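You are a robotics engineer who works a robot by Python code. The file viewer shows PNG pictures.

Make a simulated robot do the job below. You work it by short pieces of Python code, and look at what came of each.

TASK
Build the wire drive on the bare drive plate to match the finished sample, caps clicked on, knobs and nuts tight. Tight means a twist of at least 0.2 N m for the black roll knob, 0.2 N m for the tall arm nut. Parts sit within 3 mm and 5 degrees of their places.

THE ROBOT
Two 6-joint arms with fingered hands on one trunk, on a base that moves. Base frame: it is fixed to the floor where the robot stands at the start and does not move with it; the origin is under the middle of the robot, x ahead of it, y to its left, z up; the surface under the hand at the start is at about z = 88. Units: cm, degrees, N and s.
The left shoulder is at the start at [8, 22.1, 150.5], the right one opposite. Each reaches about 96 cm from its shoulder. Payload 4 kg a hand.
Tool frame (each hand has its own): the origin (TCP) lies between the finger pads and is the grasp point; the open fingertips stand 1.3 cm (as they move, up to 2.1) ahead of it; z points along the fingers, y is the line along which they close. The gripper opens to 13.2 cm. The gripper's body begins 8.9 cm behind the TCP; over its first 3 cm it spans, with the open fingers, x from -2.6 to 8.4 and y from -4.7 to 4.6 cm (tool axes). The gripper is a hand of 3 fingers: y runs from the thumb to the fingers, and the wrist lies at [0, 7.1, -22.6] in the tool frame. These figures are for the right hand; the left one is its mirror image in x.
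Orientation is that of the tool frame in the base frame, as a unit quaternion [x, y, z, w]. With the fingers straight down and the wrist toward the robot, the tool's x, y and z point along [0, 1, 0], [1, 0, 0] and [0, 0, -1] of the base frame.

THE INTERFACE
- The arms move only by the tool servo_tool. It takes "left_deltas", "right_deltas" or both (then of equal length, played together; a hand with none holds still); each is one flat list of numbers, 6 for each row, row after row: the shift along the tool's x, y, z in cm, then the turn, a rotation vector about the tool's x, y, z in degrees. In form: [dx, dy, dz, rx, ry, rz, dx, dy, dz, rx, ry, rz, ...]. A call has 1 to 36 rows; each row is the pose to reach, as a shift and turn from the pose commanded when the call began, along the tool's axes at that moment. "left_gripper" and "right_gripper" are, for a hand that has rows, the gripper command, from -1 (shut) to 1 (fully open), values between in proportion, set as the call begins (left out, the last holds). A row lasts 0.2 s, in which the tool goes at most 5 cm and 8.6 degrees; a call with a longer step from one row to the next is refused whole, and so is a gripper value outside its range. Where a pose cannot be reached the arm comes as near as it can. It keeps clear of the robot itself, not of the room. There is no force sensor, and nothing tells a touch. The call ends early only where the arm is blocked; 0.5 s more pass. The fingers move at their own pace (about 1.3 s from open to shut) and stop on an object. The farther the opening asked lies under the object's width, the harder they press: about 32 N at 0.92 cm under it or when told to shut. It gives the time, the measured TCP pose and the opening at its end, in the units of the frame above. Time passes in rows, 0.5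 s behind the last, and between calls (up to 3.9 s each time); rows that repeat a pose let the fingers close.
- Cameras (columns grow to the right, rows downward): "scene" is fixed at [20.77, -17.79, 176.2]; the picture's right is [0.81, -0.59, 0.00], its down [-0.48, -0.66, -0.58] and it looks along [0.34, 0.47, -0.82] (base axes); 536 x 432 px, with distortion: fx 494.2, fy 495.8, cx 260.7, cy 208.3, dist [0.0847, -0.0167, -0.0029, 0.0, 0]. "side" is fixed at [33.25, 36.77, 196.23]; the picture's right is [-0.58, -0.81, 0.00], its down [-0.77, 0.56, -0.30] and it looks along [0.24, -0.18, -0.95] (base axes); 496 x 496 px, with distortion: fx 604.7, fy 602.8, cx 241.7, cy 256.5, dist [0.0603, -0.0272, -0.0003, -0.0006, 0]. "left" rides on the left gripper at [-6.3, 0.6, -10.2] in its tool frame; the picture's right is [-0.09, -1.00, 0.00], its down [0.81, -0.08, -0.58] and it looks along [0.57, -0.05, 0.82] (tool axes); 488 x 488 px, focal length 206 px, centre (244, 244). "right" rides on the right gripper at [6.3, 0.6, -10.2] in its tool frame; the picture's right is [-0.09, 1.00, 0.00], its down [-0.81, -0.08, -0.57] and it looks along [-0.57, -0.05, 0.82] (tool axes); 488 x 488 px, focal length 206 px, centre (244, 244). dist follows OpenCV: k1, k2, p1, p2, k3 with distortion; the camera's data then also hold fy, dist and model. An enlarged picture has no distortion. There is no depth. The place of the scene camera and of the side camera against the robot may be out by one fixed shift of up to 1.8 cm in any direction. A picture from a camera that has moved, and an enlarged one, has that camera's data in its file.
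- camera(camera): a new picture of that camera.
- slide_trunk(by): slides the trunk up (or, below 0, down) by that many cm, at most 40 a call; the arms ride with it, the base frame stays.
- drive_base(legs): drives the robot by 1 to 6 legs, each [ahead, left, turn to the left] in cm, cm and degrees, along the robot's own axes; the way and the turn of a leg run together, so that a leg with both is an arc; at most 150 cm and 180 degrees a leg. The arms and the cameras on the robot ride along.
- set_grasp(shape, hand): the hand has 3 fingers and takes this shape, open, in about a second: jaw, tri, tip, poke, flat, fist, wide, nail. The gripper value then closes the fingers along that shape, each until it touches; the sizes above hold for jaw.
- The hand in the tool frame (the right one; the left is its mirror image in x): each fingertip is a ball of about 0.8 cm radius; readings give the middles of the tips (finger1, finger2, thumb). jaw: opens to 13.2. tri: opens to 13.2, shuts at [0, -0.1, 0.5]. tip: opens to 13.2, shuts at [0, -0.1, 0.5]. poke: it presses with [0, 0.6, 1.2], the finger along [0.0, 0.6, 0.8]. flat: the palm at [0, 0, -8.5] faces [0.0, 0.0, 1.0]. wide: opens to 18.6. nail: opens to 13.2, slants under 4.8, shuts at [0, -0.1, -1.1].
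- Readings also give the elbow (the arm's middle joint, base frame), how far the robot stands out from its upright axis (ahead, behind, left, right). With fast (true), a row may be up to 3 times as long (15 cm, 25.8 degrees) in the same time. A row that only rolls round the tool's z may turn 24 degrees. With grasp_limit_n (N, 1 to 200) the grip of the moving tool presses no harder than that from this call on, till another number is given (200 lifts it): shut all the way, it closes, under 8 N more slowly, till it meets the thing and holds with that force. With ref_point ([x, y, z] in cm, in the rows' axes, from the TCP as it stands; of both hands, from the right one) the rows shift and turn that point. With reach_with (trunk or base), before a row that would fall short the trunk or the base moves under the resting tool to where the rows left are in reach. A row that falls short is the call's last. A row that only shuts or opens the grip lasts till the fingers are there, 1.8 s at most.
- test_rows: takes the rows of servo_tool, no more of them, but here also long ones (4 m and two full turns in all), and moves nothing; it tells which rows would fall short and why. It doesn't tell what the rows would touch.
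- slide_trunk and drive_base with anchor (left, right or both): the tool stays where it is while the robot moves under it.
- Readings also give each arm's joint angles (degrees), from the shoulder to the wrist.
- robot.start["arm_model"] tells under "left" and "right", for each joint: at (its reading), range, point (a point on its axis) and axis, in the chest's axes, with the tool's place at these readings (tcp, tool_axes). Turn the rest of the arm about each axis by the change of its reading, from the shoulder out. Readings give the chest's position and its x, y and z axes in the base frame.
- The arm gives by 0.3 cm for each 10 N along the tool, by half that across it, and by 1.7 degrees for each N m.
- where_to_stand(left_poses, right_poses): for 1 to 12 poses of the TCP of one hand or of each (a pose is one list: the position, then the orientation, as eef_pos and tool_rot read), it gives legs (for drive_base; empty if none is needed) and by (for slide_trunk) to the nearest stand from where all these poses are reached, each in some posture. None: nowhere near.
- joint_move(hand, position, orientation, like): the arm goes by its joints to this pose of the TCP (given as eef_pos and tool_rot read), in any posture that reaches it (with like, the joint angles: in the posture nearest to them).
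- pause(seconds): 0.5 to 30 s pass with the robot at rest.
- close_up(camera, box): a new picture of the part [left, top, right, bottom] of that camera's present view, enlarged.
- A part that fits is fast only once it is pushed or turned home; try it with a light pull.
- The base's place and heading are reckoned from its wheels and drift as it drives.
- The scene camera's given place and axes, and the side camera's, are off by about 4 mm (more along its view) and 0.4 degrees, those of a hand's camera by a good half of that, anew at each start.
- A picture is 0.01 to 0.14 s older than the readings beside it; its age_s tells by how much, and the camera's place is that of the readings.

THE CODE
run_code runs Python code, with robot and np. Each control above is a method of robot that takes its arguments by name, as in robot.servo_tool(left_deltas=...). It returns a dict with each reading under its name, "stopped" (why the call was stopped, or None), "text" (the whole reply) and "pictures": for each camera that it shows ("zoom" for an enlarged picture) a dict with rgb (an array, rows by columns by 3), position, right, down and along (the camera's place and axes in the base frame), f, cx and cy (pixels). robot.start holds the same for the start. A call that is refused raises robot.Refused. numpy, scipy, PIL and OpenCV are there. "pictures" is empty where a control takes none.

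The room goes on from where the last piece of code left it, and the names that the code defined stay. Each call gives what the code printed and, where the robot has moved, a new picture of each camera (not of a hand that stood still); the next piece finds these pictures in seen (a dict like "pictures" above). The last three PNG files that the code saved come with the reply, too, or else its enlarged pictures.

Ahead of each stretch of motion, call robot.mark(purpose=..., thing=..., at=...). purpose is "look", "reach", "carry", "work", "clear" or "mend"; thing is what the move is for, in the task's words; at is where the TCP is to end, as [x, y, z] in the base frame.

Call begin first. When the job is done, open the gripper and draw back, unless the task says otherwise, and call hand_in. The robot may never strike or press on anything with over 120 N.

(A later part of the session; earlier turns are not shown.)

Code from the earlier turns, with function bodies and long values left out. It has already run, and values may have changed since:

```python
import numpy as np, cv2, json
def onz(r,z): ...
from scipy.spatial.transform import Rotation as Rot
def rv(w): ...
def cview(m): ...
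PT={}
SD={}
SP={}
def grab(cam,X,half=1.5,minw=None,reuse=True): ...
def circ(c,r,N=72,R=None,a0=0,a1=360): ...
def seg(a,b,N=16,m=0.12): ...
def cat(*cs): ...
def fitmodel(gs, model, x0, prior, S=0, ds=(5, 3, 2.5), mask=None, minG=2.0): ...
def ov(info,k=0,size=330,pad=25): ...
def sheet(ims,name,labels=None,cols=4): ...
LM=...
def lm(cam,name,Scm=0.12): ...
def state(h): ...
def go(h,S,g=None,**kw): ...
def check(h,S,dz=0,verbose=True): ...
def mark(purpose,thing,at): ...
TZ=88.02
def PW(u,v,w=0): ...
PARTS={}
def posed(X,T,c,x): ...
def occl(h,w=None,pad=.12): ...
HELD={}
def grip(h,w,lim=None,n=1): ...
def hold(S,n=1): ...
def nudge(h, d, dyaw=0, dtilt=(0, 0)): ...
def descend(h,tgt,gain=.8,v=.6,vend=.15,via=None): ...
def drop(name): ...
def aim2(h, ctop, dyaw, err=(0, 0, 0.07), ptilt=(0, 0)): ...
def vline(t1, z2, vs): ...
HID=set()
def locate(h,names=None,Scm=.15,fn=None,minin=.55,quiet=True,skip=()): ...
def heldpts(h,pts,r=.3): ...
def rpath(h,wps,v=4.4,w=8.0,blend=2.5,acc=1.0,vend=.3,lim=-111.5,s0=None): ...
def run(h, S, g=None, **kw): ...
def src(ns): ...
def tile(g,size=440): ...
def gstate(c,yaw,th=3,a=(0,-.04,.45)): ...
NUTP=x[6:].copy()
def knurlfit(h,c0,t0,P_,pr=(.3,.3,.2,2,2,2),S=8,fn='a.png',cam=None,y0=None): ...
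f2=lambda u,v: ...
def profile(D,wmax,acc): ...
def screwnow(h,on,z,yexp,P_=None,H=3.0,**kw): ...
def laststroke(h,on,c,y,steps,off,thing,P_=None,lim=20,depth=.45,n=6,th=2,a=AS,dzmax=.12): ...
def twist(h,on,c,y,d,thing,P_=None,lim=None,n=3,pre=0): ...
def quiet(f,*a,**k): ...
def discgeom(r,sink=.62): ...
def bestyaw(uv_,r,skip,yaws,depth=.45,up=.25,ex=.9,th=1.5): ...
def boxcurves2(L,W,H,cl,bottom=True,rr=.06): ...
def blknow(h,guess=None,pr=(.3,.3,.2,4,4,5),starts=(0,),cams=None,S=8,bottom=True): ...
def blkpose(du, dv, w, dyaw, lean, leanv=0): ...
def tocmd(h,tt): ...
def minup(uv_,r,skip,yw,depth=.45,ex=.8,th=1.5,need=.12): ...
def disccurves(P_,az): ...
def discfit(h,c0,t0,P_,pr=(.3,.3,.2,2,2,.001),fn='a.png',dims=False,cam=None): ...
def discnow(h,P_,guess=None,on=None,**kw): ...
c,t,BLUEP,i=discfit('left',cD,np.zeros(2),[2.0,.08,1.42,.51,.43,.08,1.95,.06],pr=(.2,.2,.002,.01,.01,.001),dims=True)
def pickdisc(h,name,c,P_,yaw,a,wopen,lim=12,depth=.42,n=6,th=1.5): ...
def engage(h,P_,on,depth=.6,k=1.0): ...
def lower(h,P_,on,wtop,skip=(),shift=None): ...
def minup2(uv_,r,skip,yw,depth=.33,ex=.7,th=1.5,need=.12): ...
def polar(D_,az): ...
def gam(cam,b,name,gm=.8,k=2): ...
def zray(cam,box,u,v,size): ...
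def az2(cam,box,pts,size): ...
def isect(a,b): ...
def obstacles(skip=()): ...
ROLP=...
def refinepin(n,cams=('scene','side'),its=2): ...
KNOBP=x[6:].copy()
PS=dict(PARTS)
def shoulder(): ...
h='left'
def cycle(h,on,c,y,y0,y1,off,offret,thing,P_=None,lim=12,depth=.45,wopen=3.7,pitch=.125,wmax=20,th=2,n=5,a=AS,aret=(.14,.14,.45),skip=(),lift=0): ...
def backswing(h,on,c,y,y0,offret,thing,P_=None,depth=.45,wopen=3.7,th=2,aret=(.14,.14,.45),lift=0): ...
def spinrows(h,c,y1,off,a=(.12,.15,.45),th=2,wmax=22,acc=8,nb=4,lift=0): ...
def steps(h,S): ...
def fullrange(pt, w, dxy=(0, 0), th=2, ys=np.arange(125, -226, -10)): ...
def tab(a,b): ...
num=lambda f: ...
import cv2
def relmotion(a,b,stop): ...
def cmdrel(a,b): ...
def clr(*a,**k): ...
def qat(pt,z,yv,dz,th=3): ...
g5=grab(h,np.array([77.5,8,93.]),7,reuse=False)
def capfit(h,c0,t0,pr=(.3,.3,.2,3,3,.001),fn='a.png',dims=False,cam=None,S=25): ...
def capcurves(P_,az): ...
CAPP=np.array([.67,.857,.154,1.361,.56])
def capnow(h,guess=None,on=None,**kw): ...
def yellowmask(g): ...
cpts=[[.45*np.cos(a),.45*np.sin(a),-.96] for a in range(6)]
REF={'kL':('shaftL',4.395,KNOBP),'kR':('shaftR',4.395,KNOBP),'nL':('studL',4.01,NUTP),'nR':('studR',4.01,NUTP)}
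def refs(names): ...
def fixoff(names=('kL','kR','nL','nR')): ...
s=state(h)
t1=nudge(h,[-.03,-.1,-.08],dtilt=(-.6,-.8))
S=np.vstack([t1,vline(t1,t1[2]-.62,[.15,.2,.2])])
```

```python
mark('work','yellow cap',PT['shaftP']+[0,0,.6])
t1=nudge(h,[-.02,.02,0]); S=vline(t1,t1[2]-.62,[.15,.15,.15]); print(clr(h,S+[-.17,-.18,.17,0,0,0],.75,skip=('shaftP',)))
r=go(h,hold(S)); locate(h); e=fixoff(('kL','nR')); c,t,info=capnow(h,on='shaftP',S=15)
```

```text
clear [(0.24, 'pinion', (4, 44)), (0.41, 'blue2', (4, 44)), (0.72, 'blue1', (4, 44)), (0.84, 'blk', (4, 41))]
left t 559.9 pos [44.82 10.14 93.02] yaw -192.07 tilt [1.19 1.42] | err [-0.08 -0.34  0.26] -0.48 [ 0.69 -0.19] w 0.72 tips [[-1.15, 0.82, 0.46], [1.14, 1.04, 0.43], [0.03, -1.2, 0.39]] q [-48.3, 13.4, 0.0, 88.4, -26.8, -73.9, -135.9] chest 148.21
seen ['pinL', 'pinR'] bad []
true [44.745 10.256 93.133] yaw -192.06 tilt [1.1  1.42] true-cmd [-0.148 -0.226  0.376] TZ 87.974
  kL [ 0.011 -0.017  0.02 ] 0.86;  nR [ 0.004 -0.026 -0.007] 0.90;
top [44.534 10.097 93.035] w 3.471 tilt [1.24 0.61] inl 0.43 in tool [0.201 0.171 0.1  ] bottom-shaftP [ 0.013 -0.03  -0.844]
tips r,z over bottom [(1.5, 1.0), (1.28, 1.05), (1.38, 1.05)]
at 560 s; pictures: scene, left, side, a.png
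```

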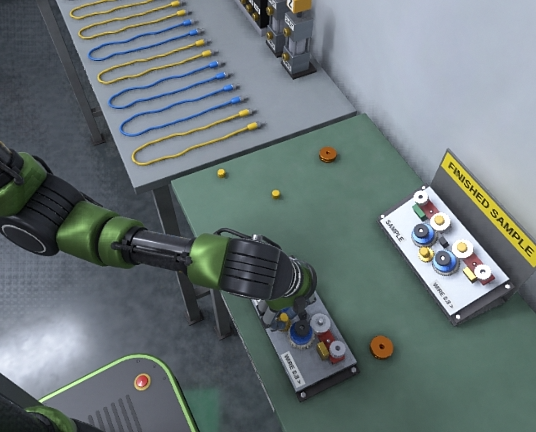

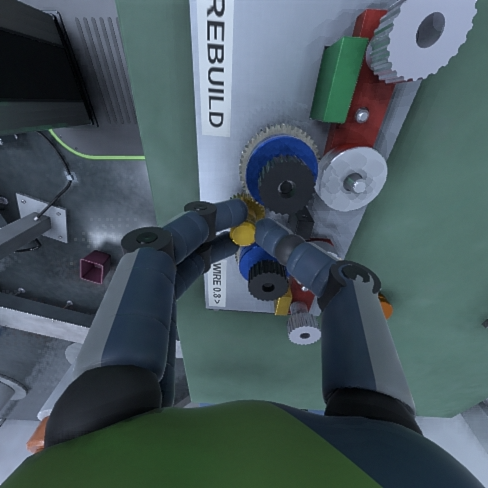

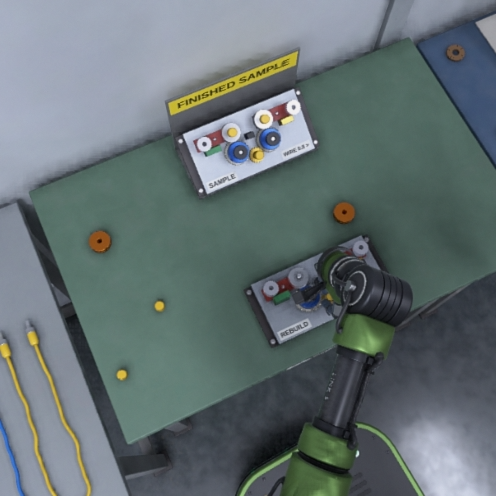

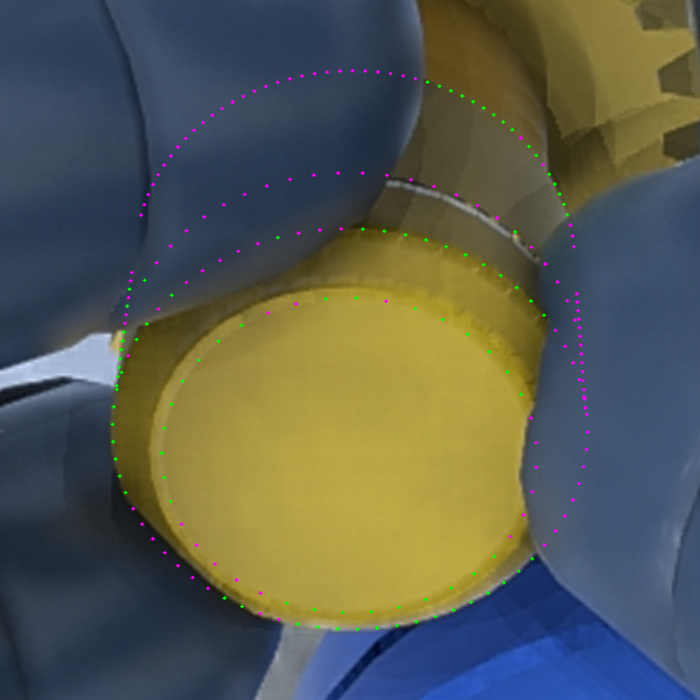

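```python
print({k:(np.round(v,2) if not isinstance(v,dict) else v) for k,v in SP.items()}); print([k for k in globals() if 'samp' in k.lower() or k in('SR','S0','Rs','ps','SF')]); print({k:np.round(v,2) for k,v in PS.items()} if isinstance(PS,dict) else PS)
```

```text
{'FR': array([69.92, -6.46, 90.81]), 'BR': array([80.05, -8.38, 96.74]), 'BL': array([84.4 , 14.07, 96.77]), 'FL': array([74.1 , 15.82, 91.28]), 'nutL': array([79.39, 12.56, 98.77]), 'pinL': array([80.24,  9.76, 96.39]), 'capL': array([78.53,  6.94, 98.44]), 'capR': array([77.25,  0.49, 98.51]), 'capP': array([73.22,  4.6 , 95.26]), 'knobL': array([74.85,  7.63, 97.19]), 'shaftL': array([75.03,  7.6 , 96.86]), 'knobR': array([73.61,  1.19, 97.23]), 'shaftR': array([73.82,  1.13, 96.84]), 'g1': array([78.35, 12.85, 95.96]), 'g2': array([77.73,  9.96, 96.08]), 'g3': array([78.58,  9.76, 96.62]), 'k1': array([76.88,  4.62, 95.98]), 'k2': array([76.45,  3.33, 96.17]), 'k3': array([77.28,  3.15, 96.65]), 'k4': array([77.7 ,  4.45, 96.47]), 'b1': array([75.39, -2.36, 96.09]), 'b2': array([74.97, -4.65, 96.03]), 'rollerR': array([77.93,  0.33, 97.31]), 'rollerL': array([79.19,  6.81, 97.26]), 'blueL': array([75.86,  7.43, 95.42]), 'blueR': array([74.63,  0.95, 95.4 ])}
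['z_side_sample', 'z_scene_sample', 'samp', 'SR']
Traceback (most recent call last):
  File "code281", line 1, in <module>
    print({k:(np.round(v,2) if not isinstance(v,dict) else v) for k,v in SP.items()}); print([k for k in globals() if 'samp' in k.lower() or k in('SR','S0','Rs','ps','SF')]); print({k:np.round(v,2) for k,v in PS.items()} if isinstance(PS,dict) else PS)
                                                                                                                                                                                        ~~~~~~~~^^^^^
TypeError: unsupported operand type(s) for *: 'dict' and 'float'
at 560 s; pictures: none, as the robot has not moved
```

```python
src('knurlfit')
# rough pose of the sample from earlier triangulated points
Lp={'nutL':(-9,3.03,4.01),'knobL':(-3.3,-.83,4.395),'knobR':(3.3,-.83,4.395),'shaftL':(-3.3,-.83,4.03),'shaftR':(3.3,-.83,4.03),'rollerL':(-3.3,3.03,2.4),'rollerR':(3.3,3.03,2.4),'blueL':(-3.3,-.83,2.4),'blueR':(3.3,-.83,2.4)}
Aa=np.array([Lp[k] for k in Lp]); Bb=np.array([SP[k] for k in Lp]); Rs,_=Rot.align_vectors(Bb-Bb.mean(0),Aa-Aa.mean(0)); Rs=Rs.as_matrix(); ps=Bb.mean(0)-Rs@Aa.mean(0)
print(Rs.round(3),ps.round(2),(Aa@Rs.T+ps-Bb).round(2)); print({k:(Rs.T@(SP[k]-ps)).round(2) for k in('capL','capR','capP','FR','FL','BR','BL')})
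im=g5['rgb']; print(im.shape); sheet([cv2.resize(im[270:420,60:210],(700,700),interpolation=cv2.INTER_CUBIC),cv2.resize(im[340:488,240:388],(700,700),interpolation=cv2.INTER_CUBIC)],'b.png')
```

```text
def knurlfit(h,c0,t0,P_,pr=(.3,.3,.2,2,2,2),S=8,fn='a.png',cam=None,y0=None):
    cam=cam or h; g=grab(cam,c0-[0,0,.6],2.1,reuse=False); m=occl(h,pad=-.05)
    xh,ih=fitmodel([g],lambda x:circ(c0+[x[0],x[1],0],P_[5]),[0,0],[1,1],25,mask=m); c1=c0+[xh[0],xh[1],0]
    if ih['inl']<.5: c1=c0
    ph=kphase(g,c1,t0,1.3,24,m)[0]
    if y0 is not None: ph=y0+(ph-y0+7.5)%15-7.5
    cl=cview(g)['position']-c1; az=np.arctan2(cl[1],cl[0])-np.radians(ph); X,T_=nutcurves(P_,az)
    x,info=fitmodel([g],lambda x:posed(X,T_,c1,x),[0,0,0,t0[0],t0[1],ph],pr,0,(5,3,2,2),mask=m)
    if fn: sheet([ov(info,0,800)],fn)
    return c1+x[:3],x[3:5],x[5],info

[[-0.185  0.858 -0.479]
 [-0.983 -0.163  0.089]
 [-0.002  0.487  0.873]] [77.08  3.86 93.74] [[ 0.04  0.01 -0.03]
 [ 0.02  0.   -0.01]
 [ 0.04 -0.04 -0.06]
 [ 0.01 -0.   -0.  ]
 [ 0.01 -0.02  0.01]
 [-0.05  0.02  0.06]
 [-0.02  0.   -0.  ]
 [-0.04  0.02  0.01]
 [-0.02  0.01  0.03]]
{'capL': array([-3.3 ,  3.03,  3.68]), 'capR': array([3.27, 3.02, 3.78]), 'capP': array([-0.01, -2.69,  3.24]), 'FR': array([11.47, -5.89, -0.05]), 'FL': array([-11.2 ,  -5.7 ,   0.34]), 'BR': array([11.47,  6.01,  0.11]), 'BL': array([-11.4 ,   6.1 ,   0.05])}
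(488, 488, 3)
at 560 s; pictures: b.png
```

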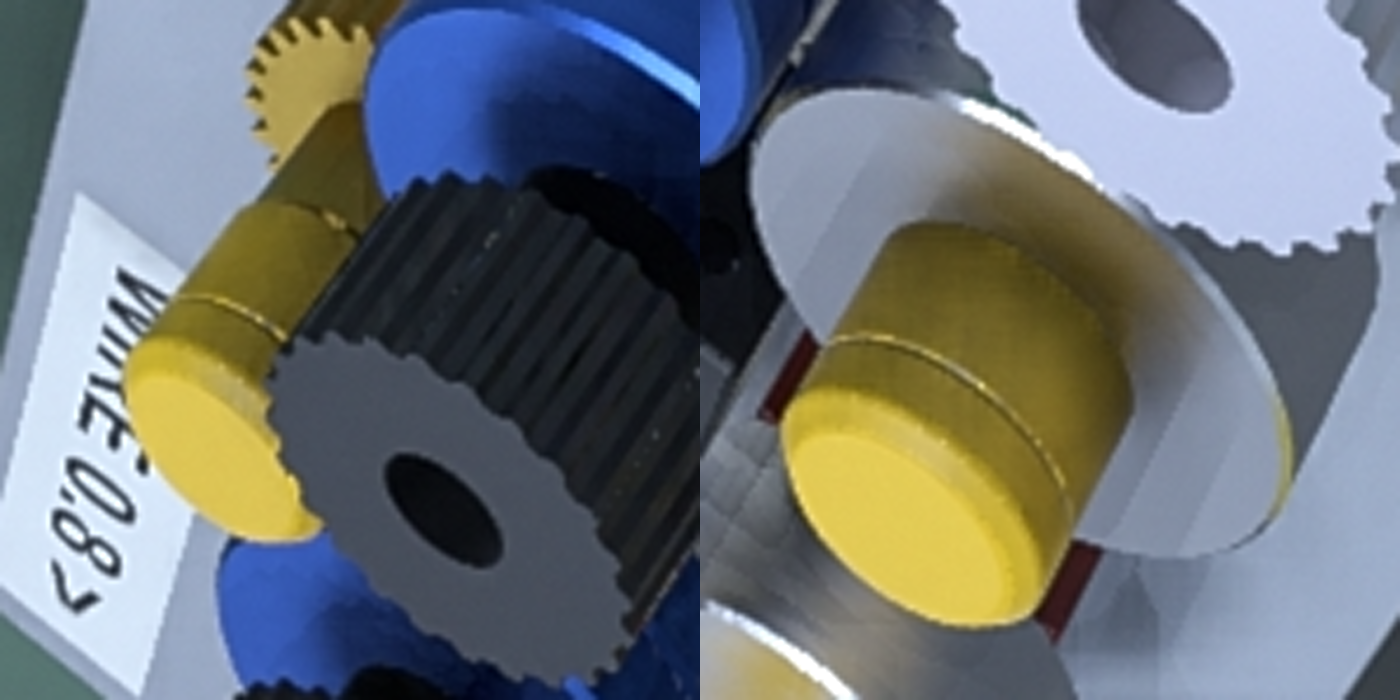

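```python
print(BLUEP,ROLP)
v5=cview(g5); cam_l=Rs.T@(v5['position']-ps)
def azl(u,v): return np.degrees(np.arctan2(cam_l[1]-v,cam_l[0]-u))
def smodel(x):
    R_=Rs@rv(np.radians(x[3:6])); aL=azl(-3.3,3.03); aP=azl(0,-2.69); aB=azl(-3.3,-.83)
    def cap(u,v,zb,a,a0,a1): return [circ([u,v,zb],.857,24,a0=a+a0,a1=a+a1),circ([u,v,zb+.8],.857,24,a0=a+a0,a1=a+a1),circ([u,v,zb+1.207],.857,24,a0=a+a0,a1=a+a1)]
    X,T_=cat(circ([-3.3,-.83,4.395],.423,30),circ([3.3,-.83,4.395],.423,30),circ([-9,3.03,4.01],.423,30),circ([-3.3+x[8],3.03+x[9],2.4],ROLP[0]-ROLP[1],60),circ([-3.3,-.83,2.4],BLUEP[0]-BLUEP[1],50,a0=aB-110,a1=aB+110),
        seg([-11.5,-6,0],[11.5,-6,0],30),seg([-11.5,-6,0],[-11.5,6,0],30),seg([-11.5,6,0],[-3,6,0],20),
        *cap(-3.3+x[8],3.03+x[9],x[6],aL,-70,70),*cap(0,-2.69,x[7],aP,-10,75))
    return X@R_.T+ps+x[:3],T_@R_.T
x,info=fitmodel([g5],smodel,[0,0,0,0,0,0,2.42,2.02,0,0],[.3,.3,.3,1,1,1,.1,.1,.03,.03],14,(8,5,3,2,2)); print(x.round(3),info['inl']); sheet([ov(info,0,1100,pad=5)],'b.png')
```

```text
[2.00317862 0.07314112 1.41998253 0.51924675 0.43378182 0.07898347 1.93932784 0.08794555] [1.79862789 0.05382994 1.42001645 0.51743995 0.43534149 0.07678054 1.74900924 0.05367335]
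[ 0.156  0.123 -0.011  1.019 -0.201  0.091  2.479  2.034  0.003 -0.035] 0.8089622641509434
at 560 s; pictures: b.png
```

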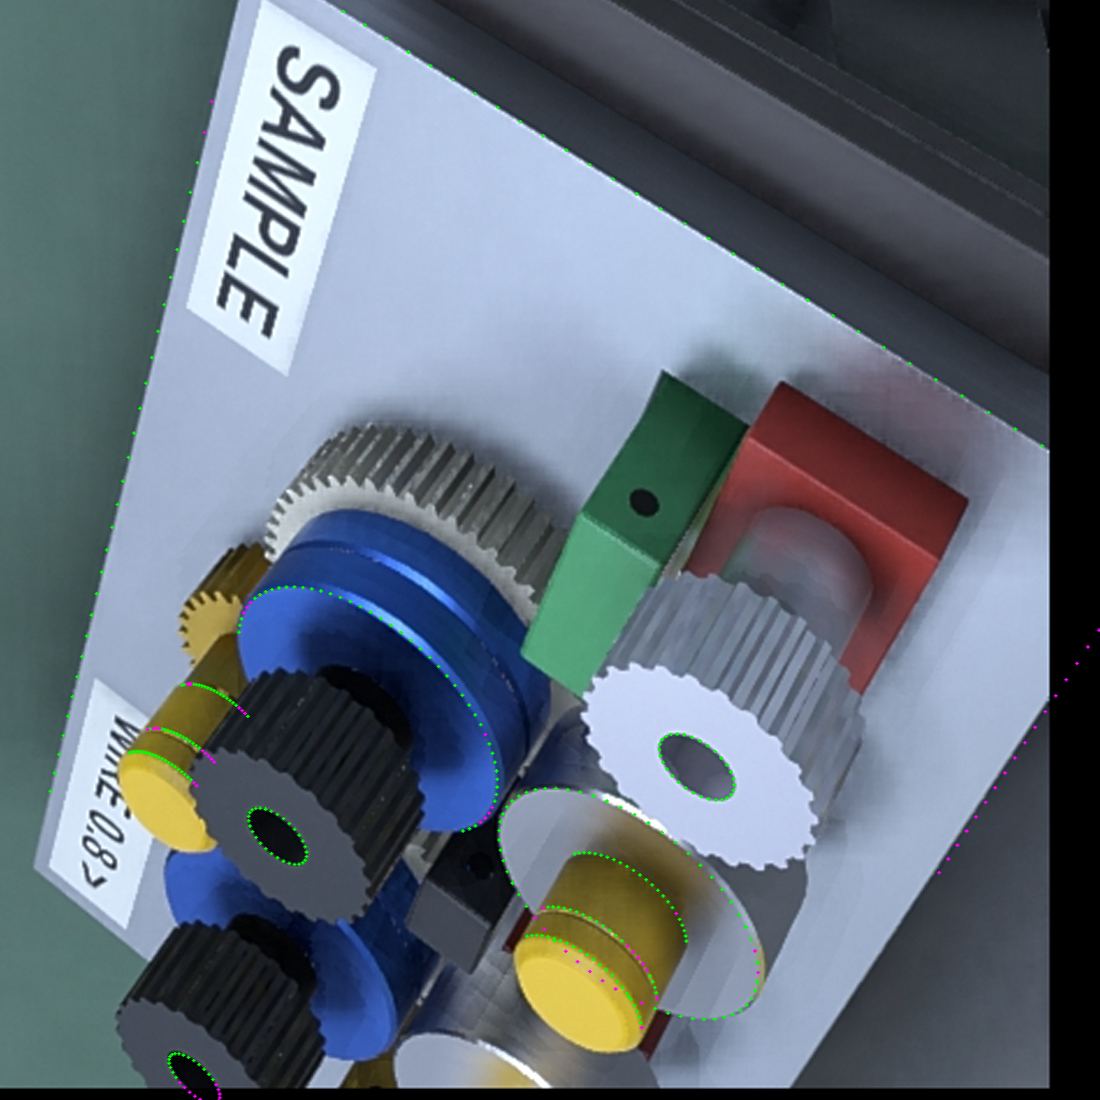

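```python
s=state(h); S=np.array([s,s,s-[0,0,.15,0,0,0],s-[0,0,.3,0,0,0],s-[0,0,.45,0,0,0],s-[0,0,.55,0,0,0],s-[0,0,.55,0,0,0]])
r=go(h,S,0,grasp_limit_n=22); locate(h); e=fixoff(('kL','nR')); c,t,info=capnow(h,(c,t),on='shaftP',S=15)
```

```text
left t 561.5 pos [44.82 10.19 92.58] yaw -191.99 tilt [0.76 1.22] | err [-0.07 -0.29  0.37] -0.39 [ 0.26 -0.39] w 0.85 tips [[-1.22, 0.49, 0.38], [1.19, 1.1, 0.41], [0.01, -1.03, 0.23]] q [-48.3, 13.3, 0.0, 87.8, -26.9, -73.0, -135.5] chest 148.21
seen ['pinL', 'pinR'] bad []
true [44.8   10.265 92.655] yaw -192.03 tilt [0.86 1.28] true-cmd [-0.092 -0.215  0.447] TZ 87.974
  kL [ 0.015 -0.    -0.013] 0.86;  nR [ 0.023 -0.008 -0.019] 0.87;
top [44.461 10.102 92.891] w 3.327 tilt [-1.83 -2.82] inl 0.39 in tool [ 0.228  0.303 -0.231] bottom-shaftP [ 0.021 -0.098 -0.986]
tips r,z over bottom [(1.48, 0.81), (1.27, 0.76), (1.31, 0.8)]
at 562 s; pictures: scene, left, side, a.png
```

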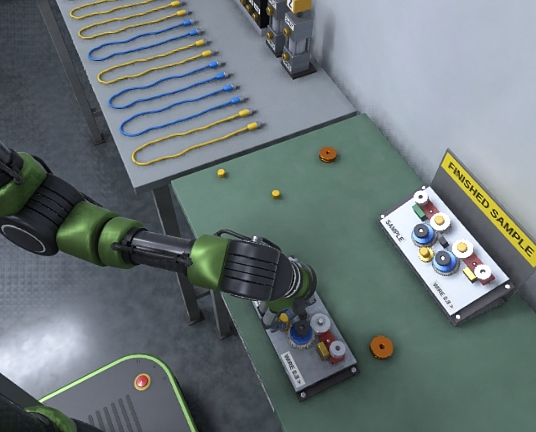

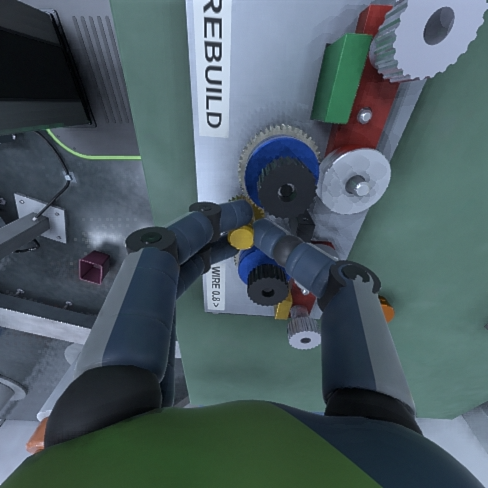

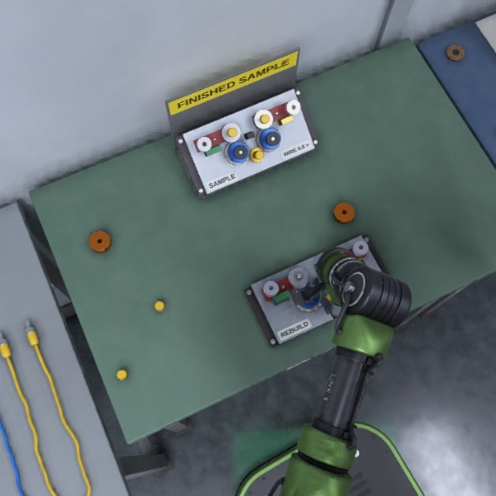

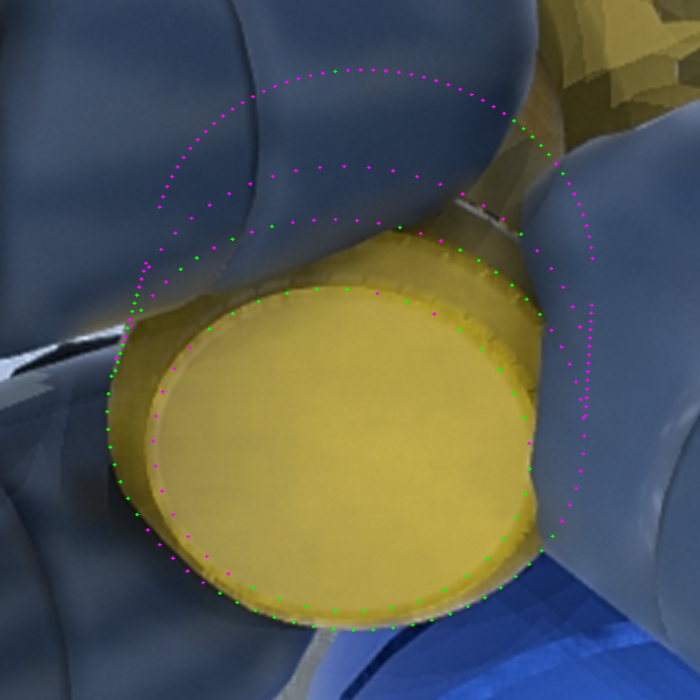

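```python
def capon(on,w0,cam=None,fn='a.png',e=np.zeros(3),S=0):
    cam=cam or h; c0=np.r_[PT[on][:2],PW(0,0,w0)[2]]+e; g=grab(cam,c0-[0,0,.6],1.7,reuse=False); m=occl(h,pad=.03)
    cl=cview(g)['position']-c0; X,T_=capcurves(CAPP,np.arctan2(cl[1],cl[0])); best=None
    for dz in(0,-.08,.08,.2):
        x,info=fitmodel([g],lambda x:posed(X,T_,c0+[0,0,dz],x),np.zeros(6),(.015,.015,.3,.1,.1,.001),S,(8,5,3,2,2),mask=m)
        if best is None or info['inl']>best[1]['inl']: best=(x+[0,0,dz,0,0,0],info)
    x,info=best; print(cam,on,'cap top w %.3f'%(w0+x[2]),'off',x[:2].round(3),'inl %.2f'%info['inl'])
    if fn: sheet([ov(info,0,600)],fn)
    return w0+x[2],info
capon('shaftP',3.4,e=e)
s=state(h); S=np.array([s+[0,0,d,0,0,0] for d in(.15,.3,.3,.45,.6,.75,.75)])
r=go(h,S,0,grasp_limit_n=7); locate(h); e=fixoff(('kL','nR')); capon('shaftP',3.4,e=e,fn='b.png'); c,t,info=capnow(h,(np.r_[PT['shaftP'][:2],PW(0,0,3.4)[2]],np.zeros(2)),on='shaftP',S=40,pr=(.05,.05,.3,.5,.5,.001))
```

```text
left shaftP cap top w 3.434 off [-0.029 -0.007] inl 0.32
left t 563.0 pos [44.65 10.29 93.  ] yaw -192.07 tilt [1.03 1.43] | err [-0.24 -0.19  0.04] -0.48 [ 0.53 -0.17] w 0.58 tips [[-1.22, 0.76, 0.53], [1.17, 1.07, 0.57], [-0.01, -1.23, 0.35]] q [-48.3, 13.2, 0.0, 88.5, -26.7, -73.8, -135.9] chest 148.23
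seen ['pinL', 'pinR'] bad [('pinR', np.float64(0.045))]
true [44.692 10.286 93.033] yaw -192.06 tilt [1.04 1.5 ] true-cmd [-0.2   -0.195  0.076] TZ 87.974
  kL [-0.055  0.009  0.141] 0.89;  nR [-0.056  0.001  0.127] 0.88;
left shaftP cap top w 3.406 off [-0.013 -0.029] inl 0.35
top [44.431 10.095 93.046] w 3.481 tilt [-0.02 -0.13] inl 0.39 in tool [ 0.241  0.215 -0.01 ] bottom-shaftP [-0.072 -0.062 -0.834]
tips r,z over bottom [(1.57, 0.86), (1.27, 0.8), (1.46, 0.96)]
at 563 s; pictures: scene, side, b.png, a.png
```

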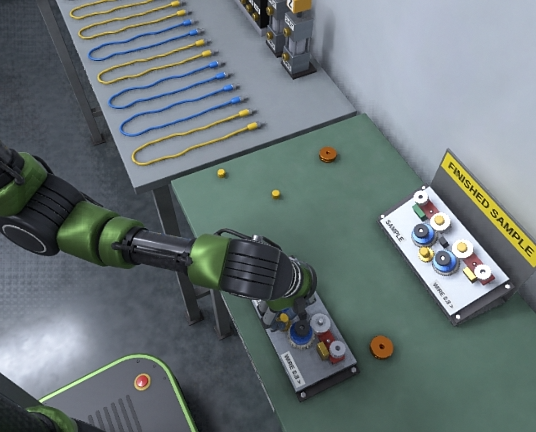

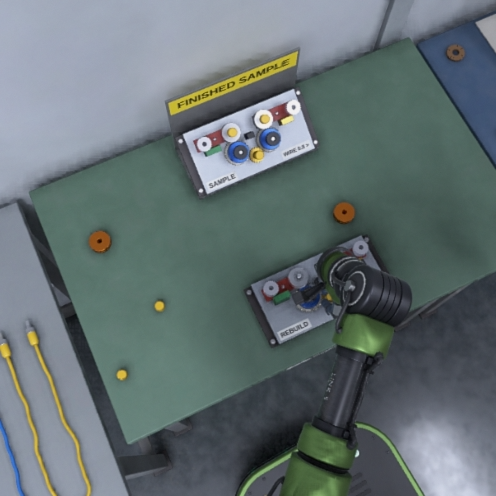

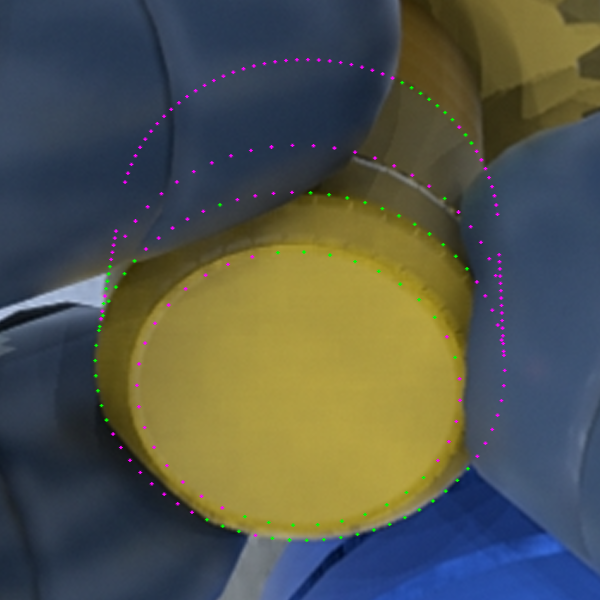

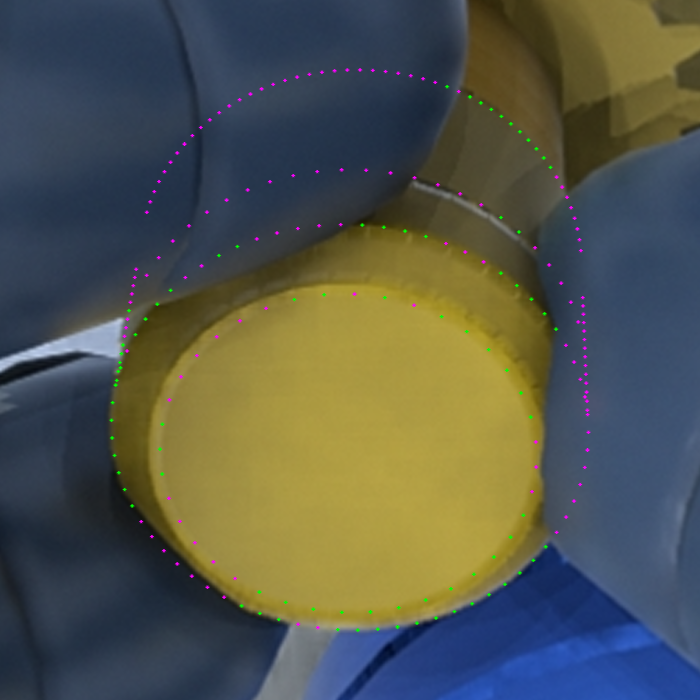

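```python
PARTS['cap1']=dict(c=np.r_[PT['shaftP'][:2],PW(0,0,2.04)[2]]); HID.add('shaftP')
mark('clear','yellow cap',state(h)[:3]); grip(h,1.9,200,n=1); HELD.pop(h,None)
locate(h); e=fixoff(('kL','nR')); capon('shaftP',3.4,e=e)
s0=state(h); yw=-112; err=np.array([0,-.25,.3])
tg=gstate(np.r_[PT['cap2'][:2],TZ+3.3],yw,4.5,(.1,.2,.45)); t1=tg.copy(); t1[:3]-=err
up=s0.copy(); up[2]=96.9; mid=s0*.45+t1*.55; mid[2]=96.4
S=rpath(h,[up,mid,t1],v=4.2,blend=1.0,vend=.3); check(h,S); print(clr(h,S+np.r_[err*.6,0,0,0],2.2,w0=1.9,skip=('cap1',),top=5)); print(S[:7,:4].round(1))
```

```text
left t 564.2 pos [44.72 10.46 93.03] yaw -192.07 tilt [1.12 1.51] | err [-0.17 -0.02  0.07] -0.48 [ 0.62 -0.1 ] w 1.89 tips [[-1.23, 1.76, 0.54], [1.27, 1.78, 0.56], [-0.02, -1.84, 0.45]] q [-48.2, 13.2, 0.0, 88.6, -26.8, -73.9, -136.0] chest 148.24
seen ['pinL', 'pinR'] bad []
true [44.747 10.385 93.081] yaw -192.07 tilt [1.07 1.48] true-cmd [-0.145 -0.094  0.124] TZ 87.975
  kL [-0.005  0.017  0.034] 0.86;  nR [-0.014  0.014  0.022] 0.93;
left shaftP cap top w 3.400 off [-0.011 -0.029] inl 0.75
rows 20 ikerr 0.01 margin 21.3 qmin [ -47.   13.    0.   73.  -36.  -94. -138.] qmax [-14.  22.   0.  95. -25. -74. -94.] qend [-14.  22.   0.  73. -35. -94. -94.]
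clear [(0.75, 'shaftP', (0, 14)), (0.87, 'knob1', (0, 44)), (0.89, 'blue2', (0, 44)), (1.05, 'blk', (0, 44)), (1.2, 'blue1', (0, 44))]
[[  44.9   10.5   93.6 -191.6]
 [  44.9   10.5   95.2 -191.6]
 [  45.4   11.3   96.9 -189.1]
 [  46.8   13.4   96.8 -182.5]
 [  48.5   15.9   96.7 -174.8]
 [  50.1   18.3   96.6 -167.1]
 [  51.7   20.7   96.5 -159.7]]
at 564 s; pictures: scene, left, side, a.png
```

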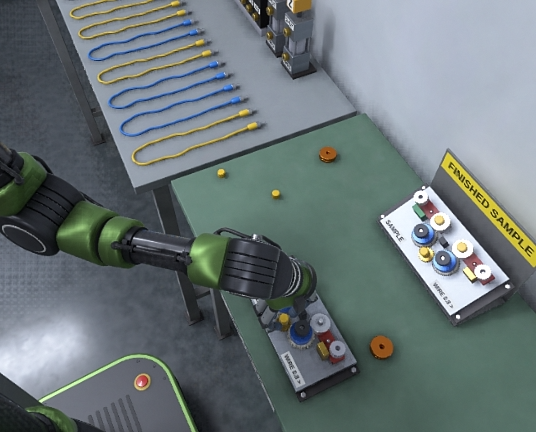

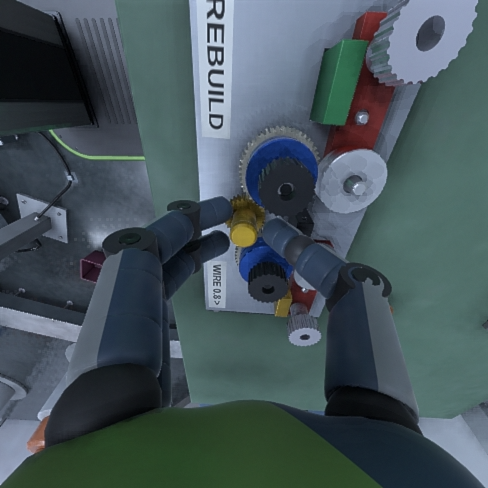

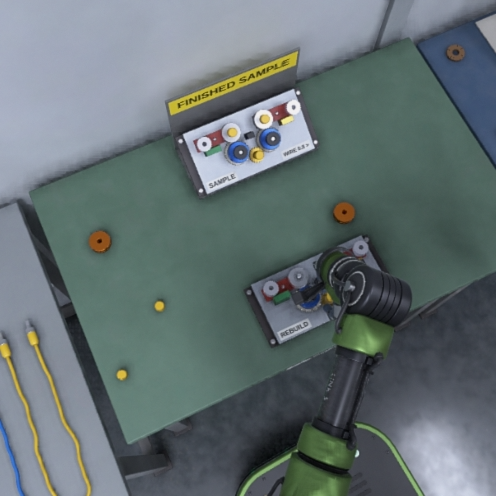

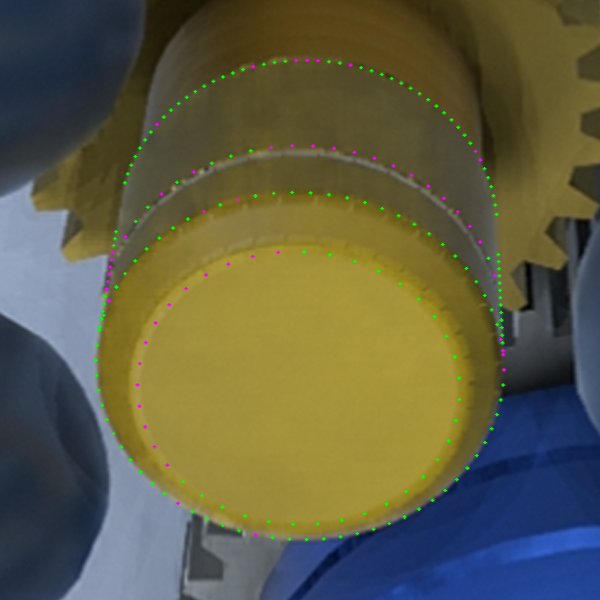

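```python
mark('reach','yellow cap',PT['cap2']); r=run(h,hold(S),2.2); locate(h)
c,t,info=capnow(h,(np.r_[PT['cap2'][:2],TZ+1.361],np.zeros(2)),S=20,pr=(.3,.3,.01,.1,.1,.001)); HELD.pop(h)
```

```text
left t 568.8 pos [61.84 35.7  91.7 ] yaw -112.20 tilt [-3.98  1.24] | err [-0.03 -0.33  0.3 ] -0.20 [ 0.2  -0.44] w 2.22 tips [[-1.28, 1.93, 0.51], [1.22, 1.9, 0.53], [0.02, -1.97, 0.4]] q [-14.6, 20.9, 0.0, 76.0, -36.0, -94.8, -94.4] chest 148.2
seen ['orange2', 'cap2'] bad []
true [61.789 35.778 91.721] yaw -112.29 tilt [-3.99  1.22] true-cmd [-0.081 -0.254  0.313] TZ 87.974
top [61.912 35.512 89.328] w -0.236 tilt [-0.02  0.  ] inl 0.93 in tool [0.199 0.026 2.402] 
tips r,z over bottom [(2.31, 3.38), (2.01, 3.37), (2.14, 3.21)]
at 569 s; pictures: scene, left, side, a.png
```

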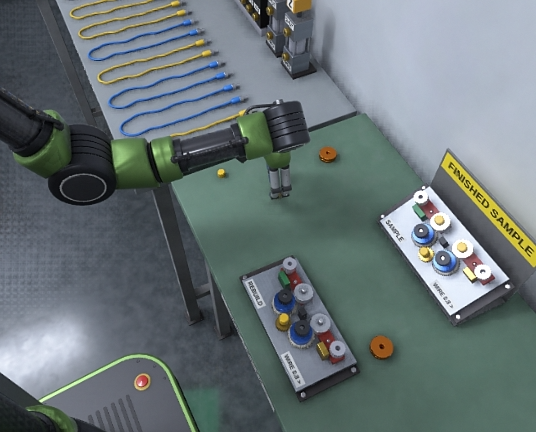

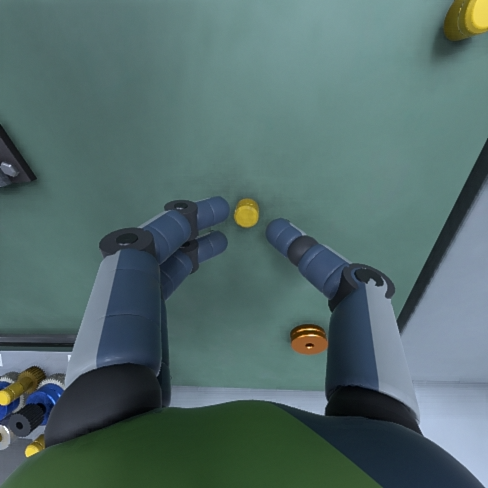

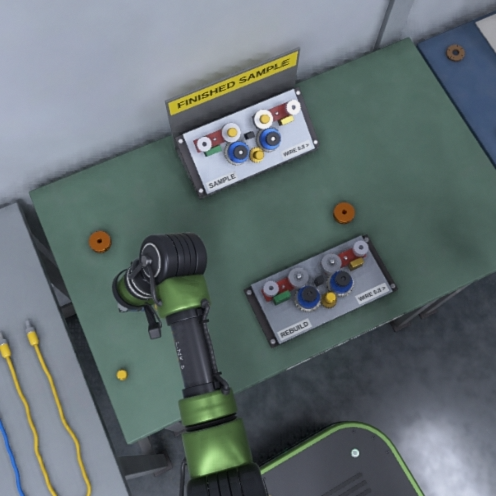

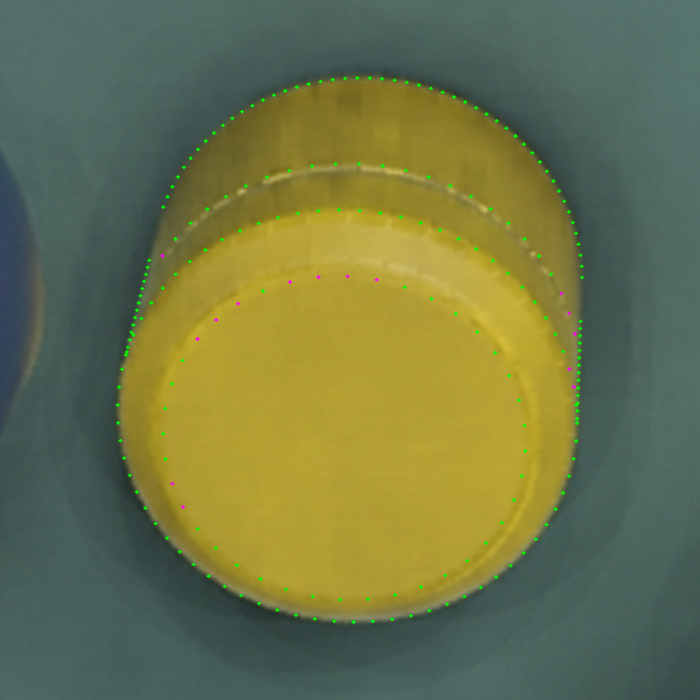

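```python
tg=gstate(np.r_[c[:2],TZ+1.02],state(h)[3],4.5,(.12,.2,.45)); S=descend(h,tg,gain=1,v=.7,via=state(h)[2]-.5); check(h,S)
r=run(h,S); assert r is not None and not r.get('stopped'); p,R=locate(h); c,t,info=capnow(h,(c,np.zeros(2)),S=12,pr=(.3,.3,.03,.5,.5,.001),fn=None); a_=HELD.pop(h)[0]
if np.linalg.norm(a_[:2]-[.12,.22])<.2:
    grip(h,0,8,n=6); drop('cap2'); p,R=locate(h); c,t,info=capnow(h,(c,np.zeros(2)),S=25)
```

```text
rows 6 ikerr 0.01 margin 21.4 qmin [-14.  22.   0.  70. -35. -94. -94.] qmax [-14.  22.   0.  73. -35. -91. -92.] qend [-14.  22.   0.  70. -35. -91. -92.]
left t 570.5 pos [61.81 35.93 89.56] yaw -112.32 tilt [-3.75  1.2 ] | err [-0.16 -0.1   0.45] -0.32 [ 0.42 -0.48] w 2.25 tips [[-1.28, 1.93, 0.51], [1.22, 1.9, 0.53], [-0.01, -1.91, 0.39]] q [-14.5, 21.3, 0.0, 71.7, -36.0, -91.6, -92.1] chest 148.15
seen ['orange2', 'cap2'] bad []
true [61.926 35.812 89.62 ] yaw -112.33 tilt [-3.84  1.19] true-cmd [-0.047 -0.215  0.505] TZ 87.973
top [61.897 35.515 89.351] w -0.212 tilt [-0.06  0.28] inl 0.92 in tool [0.084 0.266 0.29 ] 
tips r,z over bottom [(2.16, 1.24), (2.0, 1.24), (2.17, 1.11)]
left t 572.2 pos [61.95 35.74 89.36] yaw -112.32 tilt [-3.97  1.24] | err [-0.02 -0.29  0.24] -0.32 [ 0.2  -0.44] w 0.9 tips [[-1.28, 1.12, 0.52], [1.15, 1.21, 0.49], [0.02, -1.21, 0.28]] q [-14.5, 21.2, 0.0, 71.7, -35.9, -91.6, -92.1] chest 148.2
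seen ['orange2'] bad []
true [61.93  35.768 89.515] yaw -112.34 tilt [-3.9   1.21] true-cmd [-0.044 -0.259  0.398] TZ 87.973
top [61.929 35.447 89.334] w -0.229 tilt [0.53 0.04] inl 0.52 in tool [0.12  0.284 0.202] 
tips r,z over bottom [(1.64, 1.1), (1.4, 1.16), (1.49, 1.16)]
at 572 s; pictures: scene, left, side, a.png
```

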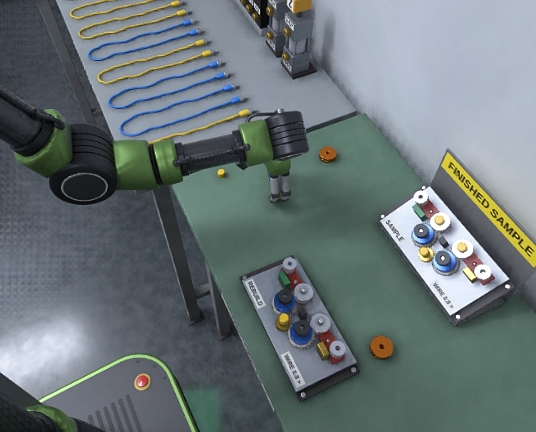

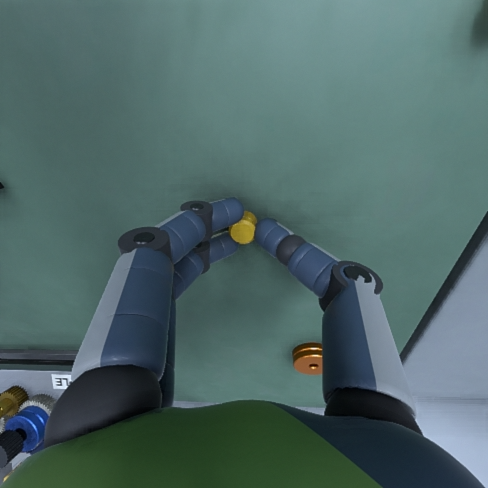

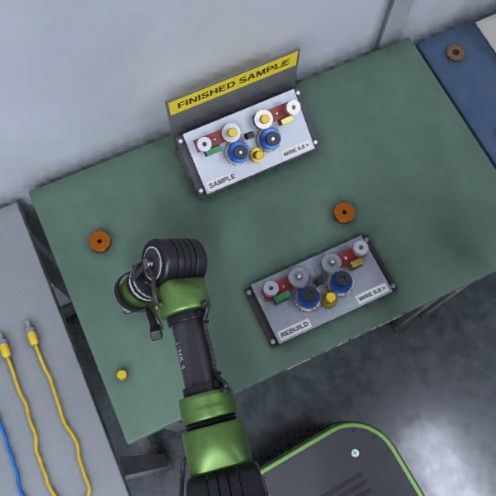

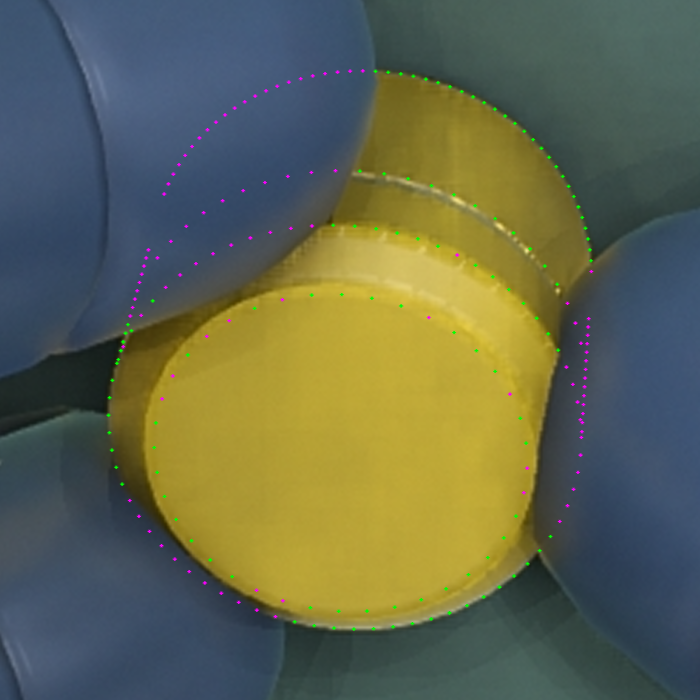

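```python
s0=state(h); err=np.array([-.08,-.27,.25]); yw=-104.5
t1=aim2(h,PT['apR']+[0,0,CAPP[3]+.4],yw-s0[3],err=err)
up=s0.copy(); up[2]+=1.5
mid=s0*.35+t1*.65; mid[0]+=3.0; mid[2]=95.0
m2=t1.copy(); m2[:2]+=[1.2,.4]; m2[2]+=.7
S=rpath(h,[up,mid,m2,t1],v=3.8,w=8,blend=1.2,vend=.2,lim=-113.5)
check(h,S); print(clr(h,S[2:]+np.r_[err,0,0,0],.9,held=heldpts(h,cpts,.4),top=6)); print(t1.round(2),len(S))
t2=t1.copy(); t2[2]-=1.35; print(clr(h,np.array([t2])+np.r_[err,0,0,0],.9,skip=('arm2',),top=5)); check(h,np.vstack([S,t2]))
```

```text
rows 20 ikerr 0.01 margin 4.0 qmin [ -46.   22.    0.   52.  -36. -111.  -93.] qmax [-14.  39.   0.  72. -30. -92. -58.] qend [ -46.   38.    0.   52.  -30. -111.  -58.]
clear [(0.47, 'arm2', (17, 57)), (0.58, 'knob2', (17, 29)), (1.37, 'roller1', (17, 53)), (1.59, 'shaftR', (17, 29)), (1.77, 'blue1', (17, 29)), (1.98, 'nut2', (5, 29))]
[  49.59    6.47   94.61 -104.84   -4.54    0.58] 20
clear [(0.18, 'roller1', (0, 44)), (0.49, 'knob2', (0, 29)), (0.51, 'blue1', (0, 29)), (1.11, 'blk', (0, 44)), (1.44, 'shaftR', (0, 29))]
rows 21 ikerr 0.01 margin 4.0 qmin [ -46.   22.    0.   49.  -36. -111.  -93.] qmax [-14.  39.   0.  72. -29. -92. -56.] qend [ -46.   39.    0.   49.  -29. -109.  -56.]
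at 572 s; pictures: none, as the robot has not moved
```

```python
yw=-102; t1=aim2(h,PT['apR']+[0,0,CAPP[3]+.4],yw-s0[3],err=err)
mid=s0*.35+t1*.65; mid[0]+=3.0; mid[2]=95.0
m2=t1.copy(); m2[:2]+=[1.2,.4]; m2[2]+=.6
S=rpath(h,[up,mid,m2,t1],v=3.8,w=8,blend=1.2,vend=.2,lim=-113.5); check(h,S)
mark('carry','yellow cap',PT['apR']+[0,0,.6]); r=run(h,hold(S)); locate(h); e=fixoff(); c,t,info=capnow(h,on='apR',S=20)
g=grab(h,PT['apR']+[0,0,.3],3.2,reuse=False); sheet([tile(g,800)],'b.png')
```

```text
rows 20 ikerr 0.01 margin 3.2 qmin [ -46.   22.    0.   51.  -36. -112.  -93.] qmax [-14.  39.   0.  72. -29. -92. -55.] qend [ -46.   39.    0.   52.  -29. -112.  -55.]
left t 576.6 pos [49.35  6.31 94.62] yaw -102.59 tilt [-4.27  0.12] | err [-0.22 -0.16  0.01] -0.25 [ 0.3  -0.26] w 0.89 tips [[-1.28, 1.12, 0.52], [1.15, 1.21, 0.49], [0.02, -1.21, 0.28]] q [-46.4, 38.2, 0.0, 52.7, -29.2, -112.6, -55.1] chest 148.14
seen ['pinL'] bad []
true [49.402  6.247 94.683] yaw -102.63 tilt [-4.24  0.16] true-cmd [-0.171 -0.223  0.069] TZ 87.973
  kL [ 0.003 -0.001  0.012] 0.87;  kR [ 0.007 -0.003  0.012] 0.84;  nL [ 0.003  0.008 -0.   ] 0.91;
top [49.469  5.931 94.471] w 4.908 tilt [ 0.29 -0.62] inl 0.50 in tool [0.132 0.277 0.235] bottom-apR [-0.064  0.057  0.184]
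tips r,z over bottom [(1.65, 1.14), (1.39, 1.19), (1.48, 1.2)]
at 577 s; pictures: scene, left, side, a.png, b.png
```

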